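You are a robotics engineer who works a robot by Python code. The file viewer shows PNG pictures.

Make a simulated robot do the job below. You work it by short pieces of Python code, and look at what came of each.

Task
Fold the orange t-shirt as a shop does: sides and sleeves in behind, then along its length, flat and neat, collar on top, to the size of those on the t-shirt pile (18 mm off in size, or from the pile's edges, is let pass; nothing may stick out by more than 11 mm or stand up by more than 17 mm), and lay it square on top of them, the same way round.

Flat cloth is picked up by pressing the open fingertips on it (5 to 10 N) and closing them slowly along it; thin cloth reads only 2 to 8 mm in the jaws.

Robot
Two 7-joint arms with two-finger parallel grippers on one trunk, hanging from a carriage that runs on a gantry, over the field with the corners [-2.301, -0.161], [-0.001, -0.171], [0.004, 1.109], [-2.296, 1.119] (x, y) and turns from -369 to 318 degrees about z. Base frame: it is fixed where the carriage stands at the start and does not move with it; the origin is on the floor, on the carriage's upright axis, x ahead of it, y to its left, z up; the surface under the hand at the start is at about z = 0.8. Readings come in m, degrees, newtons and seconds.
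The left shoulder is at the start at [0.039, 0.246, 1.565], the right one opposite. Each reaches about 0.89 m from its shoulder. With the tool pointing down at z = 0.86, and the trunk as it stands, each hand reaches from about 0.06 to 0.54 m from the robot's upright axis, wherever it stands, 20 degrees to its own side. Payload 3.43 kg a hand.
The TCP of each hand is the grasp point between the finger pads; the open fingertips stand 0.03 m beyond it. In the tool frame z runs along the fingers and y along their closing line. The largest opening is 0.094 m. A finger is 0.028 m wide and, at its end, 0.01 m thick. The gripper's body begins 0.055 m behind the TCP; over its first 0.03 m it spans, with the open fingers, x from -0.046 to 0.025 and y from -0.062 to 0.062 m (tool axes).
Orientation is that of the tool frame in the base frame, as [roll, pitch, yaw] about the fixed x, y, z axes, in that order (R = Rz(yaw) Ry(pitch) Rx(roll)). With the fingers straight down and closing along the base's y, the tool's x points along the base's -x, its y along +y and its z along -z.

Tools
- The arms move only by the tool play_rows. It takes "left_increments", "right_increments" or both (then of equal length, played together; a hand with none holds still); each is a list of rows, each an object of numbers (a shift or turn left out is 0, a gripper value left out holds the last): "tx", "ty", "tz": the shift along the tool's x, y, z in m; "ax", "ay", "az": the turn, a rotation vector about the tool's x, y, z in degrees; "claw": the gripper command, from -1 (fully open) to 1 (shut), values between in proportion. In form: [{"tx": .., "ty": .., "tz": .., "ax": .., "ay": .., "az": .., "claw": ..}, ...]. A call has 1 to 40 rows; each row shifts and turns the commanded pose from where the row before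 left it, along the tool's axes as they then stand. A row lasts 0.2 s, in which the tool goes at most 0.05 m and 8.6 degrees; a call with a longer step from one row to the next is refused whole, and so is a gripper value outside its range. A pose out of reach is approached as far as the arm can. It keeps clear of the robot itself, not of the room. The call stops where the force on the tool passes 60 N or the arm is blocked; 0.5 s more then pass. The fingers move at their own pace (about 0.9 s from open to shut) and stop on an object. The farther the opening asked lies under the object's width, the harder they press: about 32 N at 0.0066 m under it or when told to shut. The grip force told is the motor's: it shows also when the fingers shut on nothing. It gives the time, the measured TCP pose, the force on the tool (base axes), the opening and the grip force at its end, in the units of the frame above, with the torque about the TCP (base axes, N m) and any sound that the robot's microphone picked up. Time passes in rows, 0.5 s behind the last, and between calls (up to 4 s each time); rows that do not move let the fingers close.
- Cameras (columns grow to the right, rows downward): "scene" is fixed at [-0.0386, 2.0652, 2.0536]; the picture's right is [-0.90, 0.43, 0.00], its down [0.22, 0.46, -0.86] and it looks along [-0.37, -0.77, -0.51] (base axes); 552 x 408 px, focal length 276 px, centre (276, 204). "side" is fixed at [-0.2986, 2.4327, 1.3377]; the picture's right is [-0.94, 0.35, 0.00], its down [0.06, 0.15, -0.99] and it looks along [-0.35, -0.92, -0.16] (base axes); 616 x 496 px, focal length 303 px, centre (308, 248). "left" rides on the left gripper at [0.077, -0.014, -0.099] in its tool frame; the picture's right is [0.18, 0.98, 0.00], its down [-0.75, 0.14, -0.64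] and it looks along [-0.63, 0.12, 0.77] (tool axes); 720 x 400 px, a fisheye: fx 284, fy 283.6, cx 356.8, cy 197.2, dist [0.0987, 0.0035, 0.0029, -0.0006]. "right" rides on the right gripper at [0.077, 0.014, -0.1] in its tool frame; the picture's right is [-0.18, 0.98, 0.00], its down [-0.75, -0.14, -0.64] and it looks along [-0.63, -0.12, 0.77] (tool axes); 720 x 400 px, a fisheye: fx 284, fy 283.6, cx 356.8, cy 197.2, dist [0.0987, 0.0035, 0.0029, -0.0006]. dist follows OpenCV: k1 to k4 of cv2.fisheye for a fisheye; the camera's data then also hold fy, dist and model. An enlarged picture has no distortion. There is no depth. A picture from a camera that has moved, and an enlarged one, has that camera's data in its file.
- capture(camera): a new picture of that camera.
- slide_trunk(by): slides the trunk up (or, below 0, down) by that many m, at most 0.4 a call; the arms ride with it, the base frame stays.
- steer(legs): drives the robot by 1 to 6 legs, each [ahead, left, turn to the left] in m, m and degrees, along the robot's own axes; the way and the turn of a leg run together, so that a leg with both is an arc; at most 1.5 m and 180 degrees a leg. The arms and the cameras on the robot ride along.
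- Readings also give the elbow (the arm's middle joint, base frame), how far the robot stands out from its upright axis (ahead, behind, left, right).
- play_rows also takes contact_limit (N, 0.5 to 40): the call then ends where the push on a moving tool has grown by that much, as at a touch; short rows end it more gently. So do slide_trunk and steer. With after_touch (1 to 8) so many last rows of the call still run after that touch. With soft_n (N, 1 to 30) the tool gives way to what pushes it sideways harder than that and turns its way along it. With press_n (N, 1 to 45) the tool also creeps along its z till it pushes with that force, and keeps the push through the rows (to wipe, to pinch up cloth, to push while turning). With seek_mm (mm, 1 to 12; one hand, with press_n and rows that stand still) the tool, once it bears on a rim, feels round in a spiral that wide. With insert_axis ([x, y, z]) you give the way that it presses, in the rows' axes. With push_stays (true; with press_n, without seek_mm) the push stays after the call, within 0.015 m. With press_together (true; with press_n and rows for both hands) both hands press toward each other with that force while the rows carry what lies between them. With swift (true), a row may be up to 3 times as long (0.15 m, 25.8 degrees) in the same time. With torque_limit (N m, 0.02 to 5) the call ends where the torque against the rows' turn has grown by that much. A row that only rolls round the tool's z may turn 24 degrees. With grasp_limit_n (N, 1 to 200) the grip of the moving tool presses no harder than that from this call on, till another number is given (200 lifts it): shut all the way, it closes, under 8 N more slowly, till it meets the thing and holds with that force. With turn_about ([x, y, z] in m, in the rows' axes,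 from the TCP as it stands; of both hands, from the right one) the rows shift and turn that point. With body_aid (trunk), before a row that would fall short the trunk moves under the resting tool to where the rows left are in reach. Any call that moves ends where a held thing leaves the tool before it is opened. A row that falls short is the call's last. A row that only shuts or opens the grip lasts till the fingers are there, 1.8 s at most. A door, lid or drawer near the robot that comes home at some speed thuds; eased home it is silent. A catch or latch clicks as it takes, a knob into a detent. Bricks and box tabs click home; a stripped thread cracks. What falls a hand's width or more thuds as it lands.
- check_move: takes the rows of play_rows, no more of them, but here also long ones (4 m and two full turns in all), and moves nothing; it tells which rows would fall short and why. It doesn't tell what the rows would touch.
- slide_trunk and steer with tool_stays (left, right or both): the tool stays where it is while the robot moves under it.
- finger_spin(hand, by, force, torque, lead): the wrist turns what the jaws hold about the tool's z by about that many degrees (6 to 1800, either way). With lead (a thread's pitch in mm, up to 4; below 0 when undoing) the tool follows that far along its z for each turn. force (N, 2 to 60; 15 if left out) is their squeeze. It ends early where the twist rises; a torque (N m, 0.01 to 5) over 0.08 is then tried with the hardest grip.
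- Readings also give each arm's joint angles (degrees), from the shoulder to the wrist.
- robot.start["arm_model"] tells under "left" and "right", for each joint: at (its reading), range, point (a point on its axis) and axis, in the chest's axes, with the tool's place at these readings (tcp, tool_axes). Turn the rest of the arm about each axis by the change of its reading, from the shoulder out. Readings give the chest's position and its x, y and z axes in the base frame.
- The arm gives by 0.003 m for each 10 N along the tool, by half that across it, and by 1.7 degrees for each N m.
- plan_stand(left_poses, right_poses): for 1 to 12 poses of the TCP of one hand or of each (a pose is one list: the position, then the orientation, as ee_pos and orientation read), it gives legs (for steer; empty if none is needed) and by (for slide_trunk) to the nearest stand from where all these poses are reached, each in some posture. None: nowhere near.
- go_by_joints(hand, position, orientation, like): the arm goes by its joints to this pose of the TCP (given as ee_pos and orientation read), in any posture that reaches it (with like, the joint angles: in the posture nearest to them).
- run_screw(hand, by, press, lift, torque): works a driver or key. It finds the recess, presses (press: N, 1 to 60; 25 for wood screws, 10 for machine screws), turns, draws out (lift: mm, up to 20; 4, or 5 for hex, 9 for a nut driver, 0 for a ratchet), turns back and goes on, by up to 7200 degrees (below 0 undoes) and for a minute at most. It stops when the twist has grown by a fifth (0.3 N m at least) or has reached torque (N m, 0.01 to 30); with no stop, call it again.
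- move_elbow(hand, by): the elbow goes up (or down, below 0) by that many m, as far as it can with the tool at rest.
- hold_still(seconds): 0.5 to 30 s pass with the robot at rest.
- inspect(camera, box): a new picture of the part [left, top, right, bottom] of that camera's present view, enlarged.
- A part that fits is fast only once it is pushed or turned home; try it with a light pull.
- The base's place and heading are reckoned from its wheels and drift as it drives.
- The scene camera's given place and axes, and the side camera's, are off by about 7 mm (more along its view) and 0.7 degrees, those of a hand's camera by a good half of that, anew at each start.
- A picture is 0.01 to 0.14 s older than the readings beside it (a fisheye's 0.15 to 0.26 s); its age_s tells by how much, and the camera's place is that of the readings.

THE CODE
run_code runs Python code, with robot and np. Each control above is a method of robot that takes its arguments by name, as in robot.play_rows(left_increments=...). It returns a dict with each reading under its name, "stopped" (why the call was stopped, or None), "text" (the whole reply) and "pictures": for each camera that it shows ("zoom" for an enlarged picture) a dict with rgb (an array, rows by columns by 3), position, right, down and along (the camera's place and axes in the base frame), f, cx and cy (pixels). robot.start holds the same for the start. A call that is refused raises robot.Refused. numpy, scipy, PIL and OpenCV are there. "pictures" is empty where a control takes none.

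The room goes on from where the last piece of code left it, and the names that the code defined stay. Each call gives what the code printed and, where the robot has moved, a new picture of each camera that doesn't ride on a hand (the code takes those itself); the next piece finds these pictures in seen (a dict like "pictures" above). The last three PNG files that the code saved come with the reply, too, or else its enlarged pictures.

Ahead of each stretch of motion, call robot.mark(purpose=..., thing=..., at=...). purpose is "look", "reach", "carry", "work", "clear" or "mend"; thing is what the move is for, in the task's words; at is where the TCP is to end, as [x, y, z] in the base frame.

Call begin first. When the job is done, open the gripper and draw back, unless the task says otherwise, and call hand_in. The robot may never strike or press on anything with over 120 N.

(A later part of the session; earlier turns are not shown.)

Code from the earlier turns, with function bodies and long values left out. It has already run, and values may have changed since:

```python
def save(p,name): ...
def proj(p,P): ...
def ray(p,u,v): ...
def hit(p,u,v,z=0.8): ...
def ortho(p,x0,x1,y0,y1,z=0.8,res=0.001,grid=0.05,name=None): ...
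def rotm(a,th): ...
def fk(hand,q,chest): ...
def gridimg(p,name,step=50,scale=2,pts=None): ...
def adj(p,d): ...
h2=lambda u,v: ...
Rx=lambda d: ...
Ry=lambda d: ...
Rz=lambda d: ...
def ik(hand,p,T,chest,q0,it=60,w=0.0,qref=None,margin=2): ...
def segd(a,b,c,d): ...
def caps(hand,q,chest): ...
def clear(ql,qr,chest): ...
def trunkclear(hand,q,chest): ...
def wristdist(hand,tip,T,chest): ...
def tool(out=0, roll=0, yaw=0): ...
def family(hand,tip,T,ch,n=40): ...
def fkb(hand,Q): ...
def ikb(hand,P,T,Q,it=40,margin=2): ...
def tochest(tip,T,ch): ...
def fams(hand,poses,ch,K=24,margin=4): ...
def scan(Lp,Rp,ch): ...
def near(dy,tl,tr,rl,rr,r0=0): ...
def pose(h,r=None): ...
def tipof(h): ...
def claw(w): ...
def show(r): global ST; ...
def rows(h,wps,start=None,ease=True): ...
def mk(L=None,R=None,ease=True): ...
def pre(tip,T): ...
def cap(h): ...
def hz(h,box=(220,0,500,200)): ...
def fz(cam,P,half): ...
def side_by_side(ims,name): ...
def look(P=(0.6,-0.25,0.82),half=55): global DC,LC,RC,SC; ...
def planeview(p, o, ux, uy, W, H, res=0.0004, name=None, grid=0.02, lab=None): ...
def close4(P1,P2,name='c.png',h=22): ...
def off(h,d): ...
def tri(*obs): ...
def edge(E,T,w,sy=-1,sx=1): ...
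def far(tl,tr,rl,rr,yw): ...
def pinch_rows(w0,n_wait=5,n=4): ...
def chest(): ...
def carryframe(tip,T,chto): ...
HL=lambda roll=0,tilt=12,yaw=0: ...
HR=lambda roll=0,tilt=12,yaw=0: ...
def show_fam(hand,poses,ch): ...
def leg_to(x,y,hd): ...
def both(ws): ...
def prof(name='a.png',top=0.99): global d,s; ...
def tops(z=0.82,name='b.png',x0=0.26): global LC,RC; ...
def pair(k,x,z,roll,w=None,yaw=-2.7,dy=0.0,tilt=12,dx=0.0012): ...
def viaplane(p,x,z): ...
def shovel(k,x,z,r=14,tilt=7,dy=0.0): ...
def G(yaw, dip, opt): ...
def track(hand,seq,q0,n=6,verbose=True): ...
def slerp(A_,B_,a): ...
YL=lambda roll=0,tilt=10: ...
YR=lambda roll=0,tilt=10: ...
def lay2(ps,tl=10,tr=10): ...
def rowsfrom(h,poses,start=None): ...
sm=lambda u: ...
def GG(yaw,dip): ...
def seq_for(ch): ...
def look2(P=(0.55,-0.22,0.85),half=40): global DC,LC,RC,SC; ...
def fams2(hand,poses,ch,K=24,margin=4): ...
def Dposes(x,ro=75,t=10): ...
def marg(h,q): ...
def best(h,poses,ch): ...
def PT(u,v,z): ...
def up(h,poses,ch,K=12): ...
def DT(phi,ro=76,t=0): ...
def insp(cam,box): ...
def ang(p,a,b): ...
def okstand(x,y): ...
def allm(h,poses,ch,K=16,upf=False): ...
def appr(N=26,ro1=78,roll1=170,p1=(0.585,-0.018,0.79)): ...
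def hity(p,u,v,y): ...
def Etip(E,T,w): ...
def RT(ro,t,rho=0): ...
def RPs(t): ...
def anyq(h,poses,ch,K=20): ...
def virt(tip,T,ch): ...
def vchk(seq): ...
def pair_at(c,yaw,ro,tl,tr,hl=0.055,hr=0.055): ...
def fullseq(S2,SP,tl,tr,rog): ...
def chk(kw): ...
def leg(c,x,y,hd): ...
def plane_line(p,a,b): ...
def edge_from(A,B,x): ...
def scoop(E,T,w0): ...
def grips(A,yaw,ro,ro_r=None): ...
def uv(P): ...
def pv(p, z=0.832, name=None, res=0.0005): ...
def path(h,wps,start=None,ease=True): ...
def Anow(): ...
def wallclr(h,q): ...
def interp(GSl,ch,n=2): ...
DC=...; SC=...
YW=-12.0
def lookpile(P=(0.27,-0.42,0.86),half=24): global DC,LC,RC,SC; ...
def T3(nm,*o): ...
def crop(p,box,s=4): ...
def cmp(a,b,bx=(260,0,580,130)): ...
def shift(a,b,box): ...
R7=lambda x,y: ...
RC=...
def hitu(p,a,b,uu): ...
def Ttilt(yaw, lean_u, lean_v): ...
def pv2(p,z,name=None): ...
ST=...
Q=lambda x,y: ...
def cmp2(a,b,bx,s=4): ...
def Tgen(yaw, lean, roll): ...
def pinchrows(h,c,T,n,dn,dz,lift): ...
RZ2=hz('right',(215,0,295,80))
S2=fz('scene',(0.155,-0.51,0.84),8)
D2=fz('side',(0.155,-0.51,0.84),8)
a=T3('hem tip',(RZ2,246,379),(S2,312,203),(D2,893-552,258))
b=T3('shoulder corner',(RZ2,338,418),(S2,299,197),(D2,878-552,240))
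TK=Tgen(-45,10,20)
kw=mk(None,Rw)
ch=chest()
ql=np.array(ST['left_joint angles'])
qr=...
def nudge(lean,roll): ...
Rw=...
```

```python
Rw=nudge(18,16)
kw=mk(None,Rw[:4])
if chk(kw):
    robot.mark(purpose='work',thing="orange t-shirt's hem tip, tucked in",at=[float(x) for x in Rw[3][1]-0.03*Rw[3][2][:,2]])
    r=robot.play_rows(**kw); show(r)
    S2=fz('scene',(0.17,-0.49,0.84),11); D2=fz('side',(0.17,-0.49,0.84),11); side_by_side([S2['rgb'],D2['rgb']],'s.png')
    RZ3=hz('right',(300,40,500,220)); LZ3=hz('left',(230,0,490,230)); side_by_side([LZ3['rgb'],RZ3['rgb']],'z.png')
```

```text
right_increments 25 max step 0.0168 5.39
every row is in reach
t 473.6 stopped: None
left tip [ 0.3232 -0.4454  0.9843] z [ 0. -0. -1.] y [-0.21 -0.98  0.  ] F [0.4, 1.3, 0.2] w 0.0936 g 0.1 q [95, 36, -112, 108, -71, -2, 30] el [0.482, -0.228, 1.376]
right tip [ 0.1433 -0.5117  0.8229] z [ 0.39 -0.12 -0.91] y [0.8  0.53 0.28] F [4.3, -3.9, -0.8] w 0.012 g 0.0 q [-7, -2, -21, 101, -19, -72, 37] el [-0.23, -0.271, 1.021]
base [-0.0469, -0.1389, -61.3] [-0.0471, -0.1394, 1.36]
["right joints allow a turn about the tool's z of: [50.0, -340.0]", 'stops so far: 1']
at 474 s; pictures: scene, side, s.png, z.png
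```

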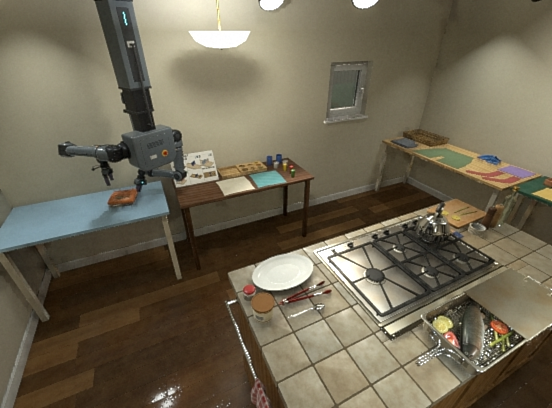

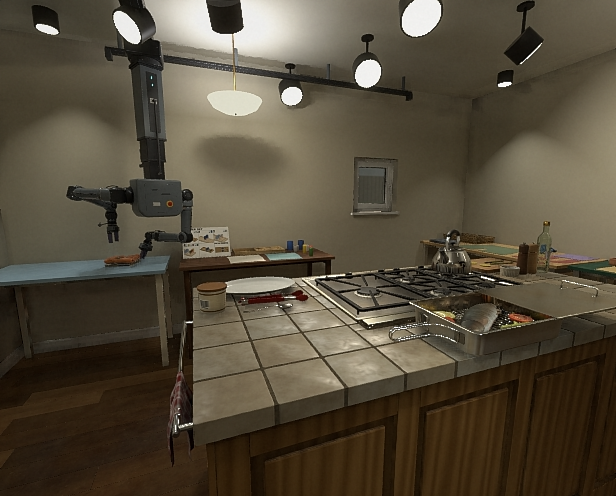

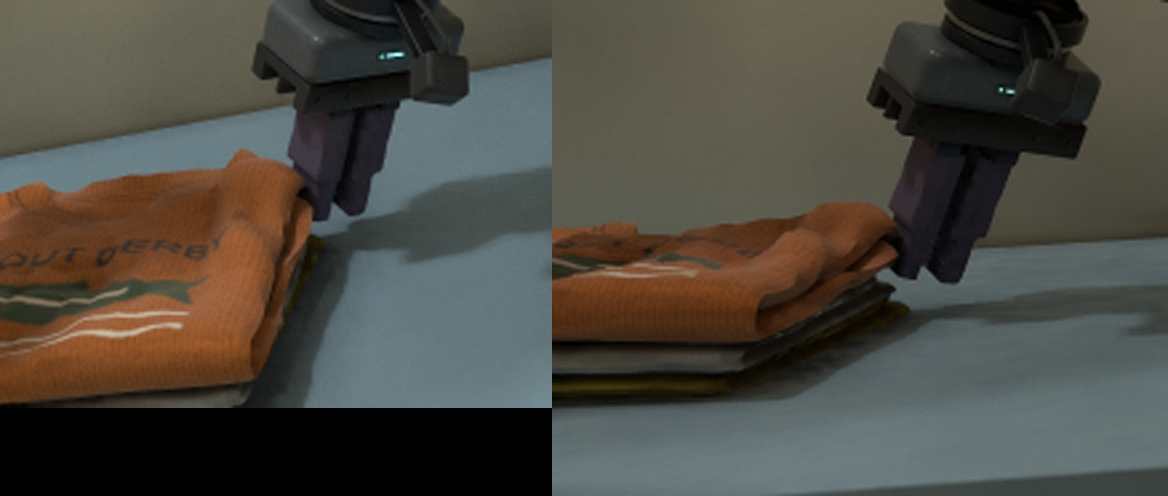

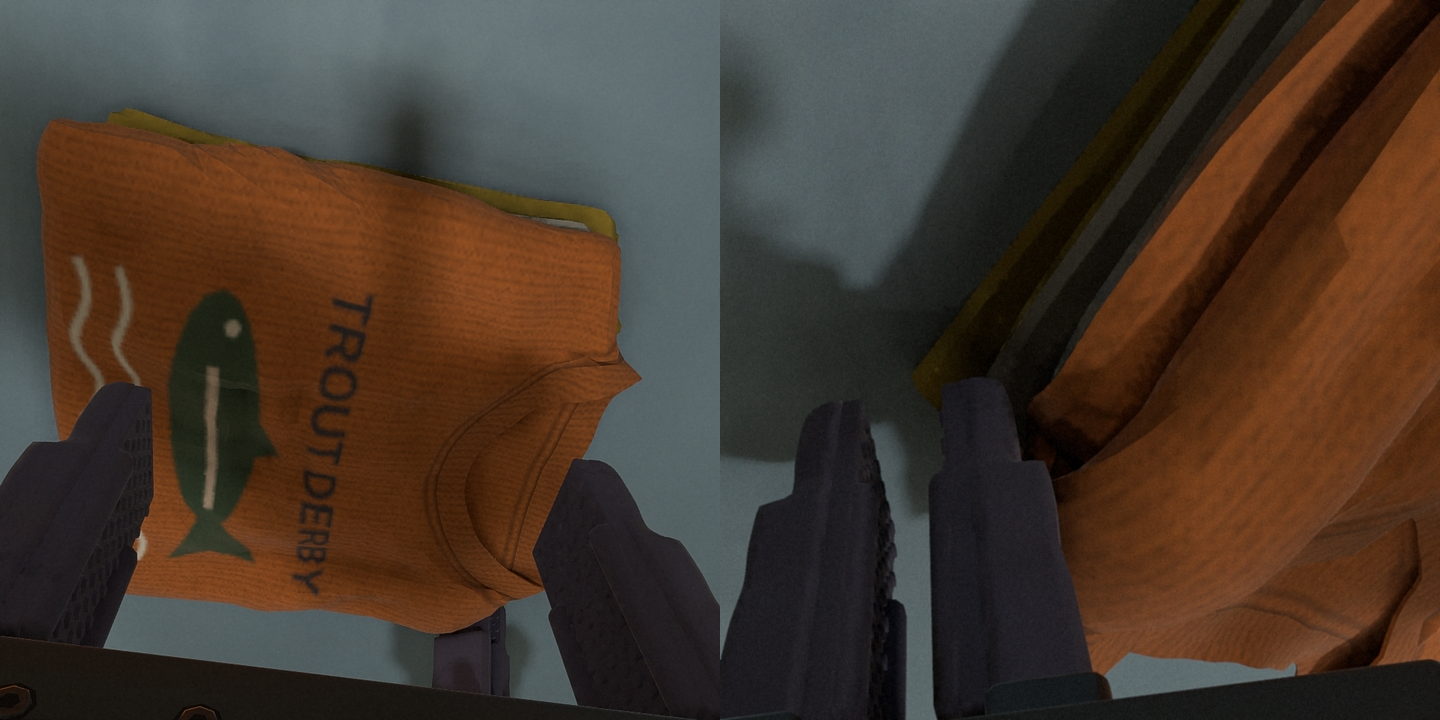

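```python
Rb=[(4,)+Rw[4][1:],(8,)+Rw[5][1:],(16,PT(-0.12,-0.03,0.972),Tgen(-8,32,0),0.094)]
kw=mk(None,Rb)
if chk(kw):
    robot.mark(purpose='clear',thing="orange t-shirt on the t-shirt pile",at=[float(x) for x in Rb[-1][1]-0.03*Rb[-1][2][:,2]])
    r=robot.play_rows(**kw); show(r)
    lookpile(half=20)
    c_=proj(RC,PT(-0.095,-0.09,0.84)); print(c_)
    x0=int(c_[0])-45; y0=max(0,int(c_[1])-45)
    RZ2=hz('right',(x0,y0,x0+100,y0+100)); LZ=hz('left',(230,0,490,230))
    side_by_side([LZ['rgb'],RZ2['rgb']],'z.png')
    S2=fz('scene',(0.155,-0.51,0.84),8); D2=fz('side',(0.155,-0.51,0.84),8); side_by_side([S2['rgb'],D2['rgb']],'c.png')
    side_by_side([SC['rgb'],DC['rgb']],'s.png')
```

```text
right_increments 16 max step 0.022 4.77
every row is in reach
t 477.3 stopped: None
left tip [ 0.3232 -0.4454  0.9844] z [ 0. -0. -1.] y [-0.21 -0.98  0.  ] F [0.2, 0.5, 0.5] w 0.0936 g 0.1 q [95, 36, -112, 108, -71, -2, 30] el [0.482, -0.228, 1.376]
right tip [ 0.1408 -0.436   0.9722] z [ 0.5  -0.18 -0.85] y [0.34 0.94 0.  ] F [2.0, -2.4, -1.1] w 0.0936 g 0.0 q [-12, 0, -28, 128, -40, -86, 25] el [-0.252, -0.246, 1.023]
base [-0.0469, -0.1389, -61.3] [-0.0471, -0.1394, 1.36]
["right joints allow a turn about the tool's z of: [220.0, -70.0]", 'stops so far: 1']
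[286.42692658  48.61222003]
at 477 s; pictures: scene, side, z.png, c.png, s.png
```

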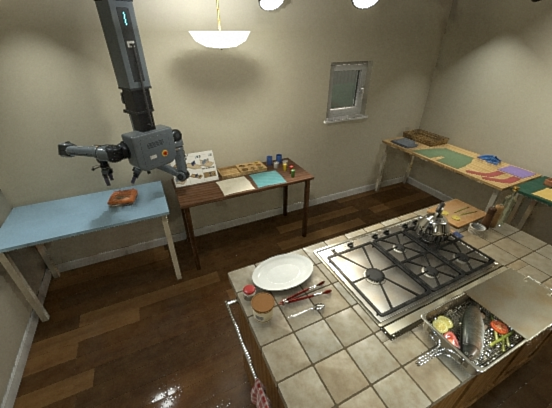

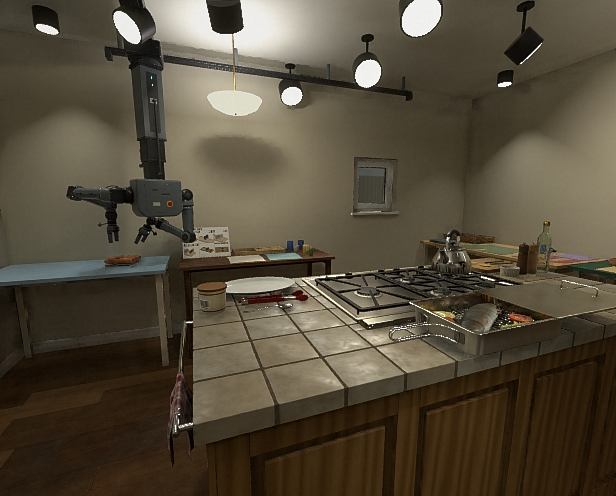

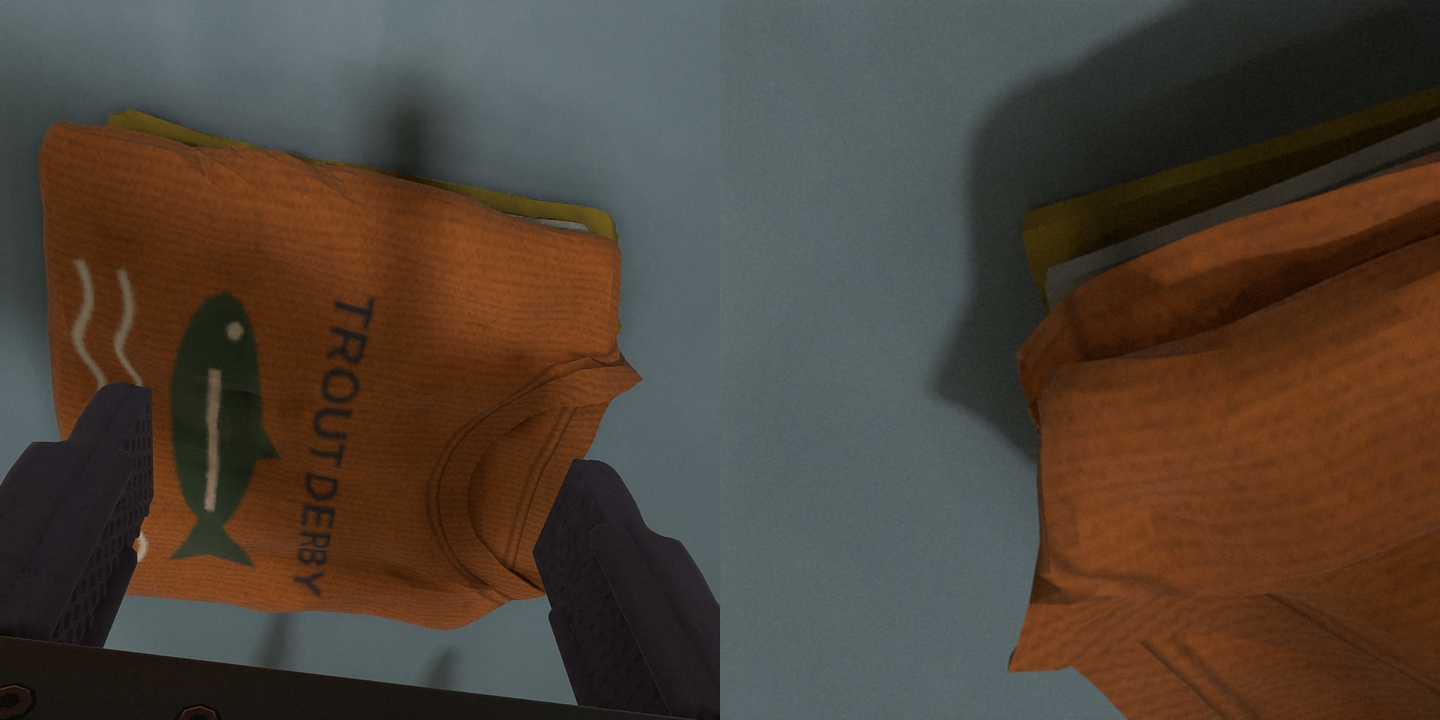

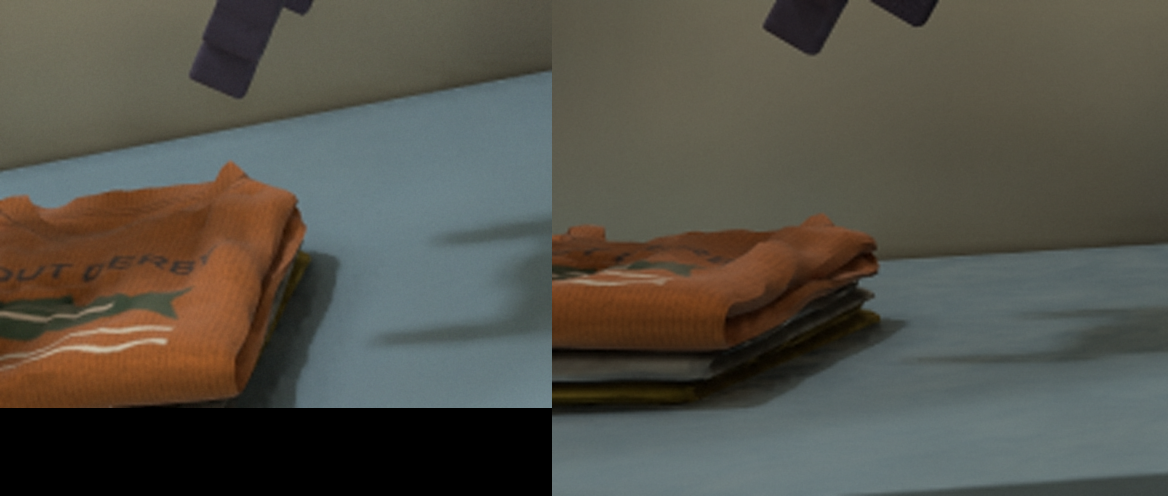

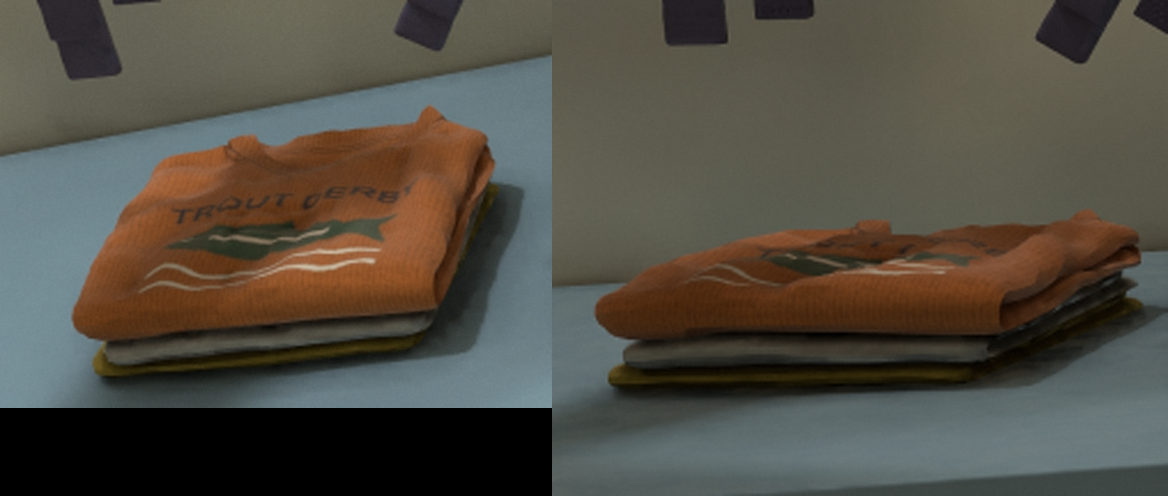

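```python
a=T3('hem tip',(RZ2,297,352),(S2,301,208),(D2,878-552,268))
b=T3('shoulder corner',(RZ2,335,368),(S2,297,197),(D2,876-552,240))
print('tip past shoulder corner',(uv(a)-uv(b)).round(4))
T3('neck -x',(RZ2,289,670),(S2,230,161))
print('fingertips z',tipof('left')[2].round(3),tipof('right')[2].round(3),'openings',ST['left_gripper_width'],ST['right_gripper_width'])
```

```text
hem tip uv [-0.0949 -0.1007] z 0.8321 [[-1.8, -2.3], [-5.5, 1.1], [-6.5, -6.8]]
shoulder corner uv [-0.1007 -0.0906] z 0.8457 [[-0.6, -0.6], [-0.5, -1.6], [-2.9, -0.2]]
tip past shoulder corner [ 0.0058 -0.0101]
neck -x uv [-0.06   -0.1248] z 0.8565 [[-0.4, -0.5], [-2.4, -2.0]]
fingertips z 0.984 0.972 openings 0.0936 0.0936
at 477 s; pictures: none, as the robot has not moved
```

Request:
hand_in()

```text
Handed in.
```

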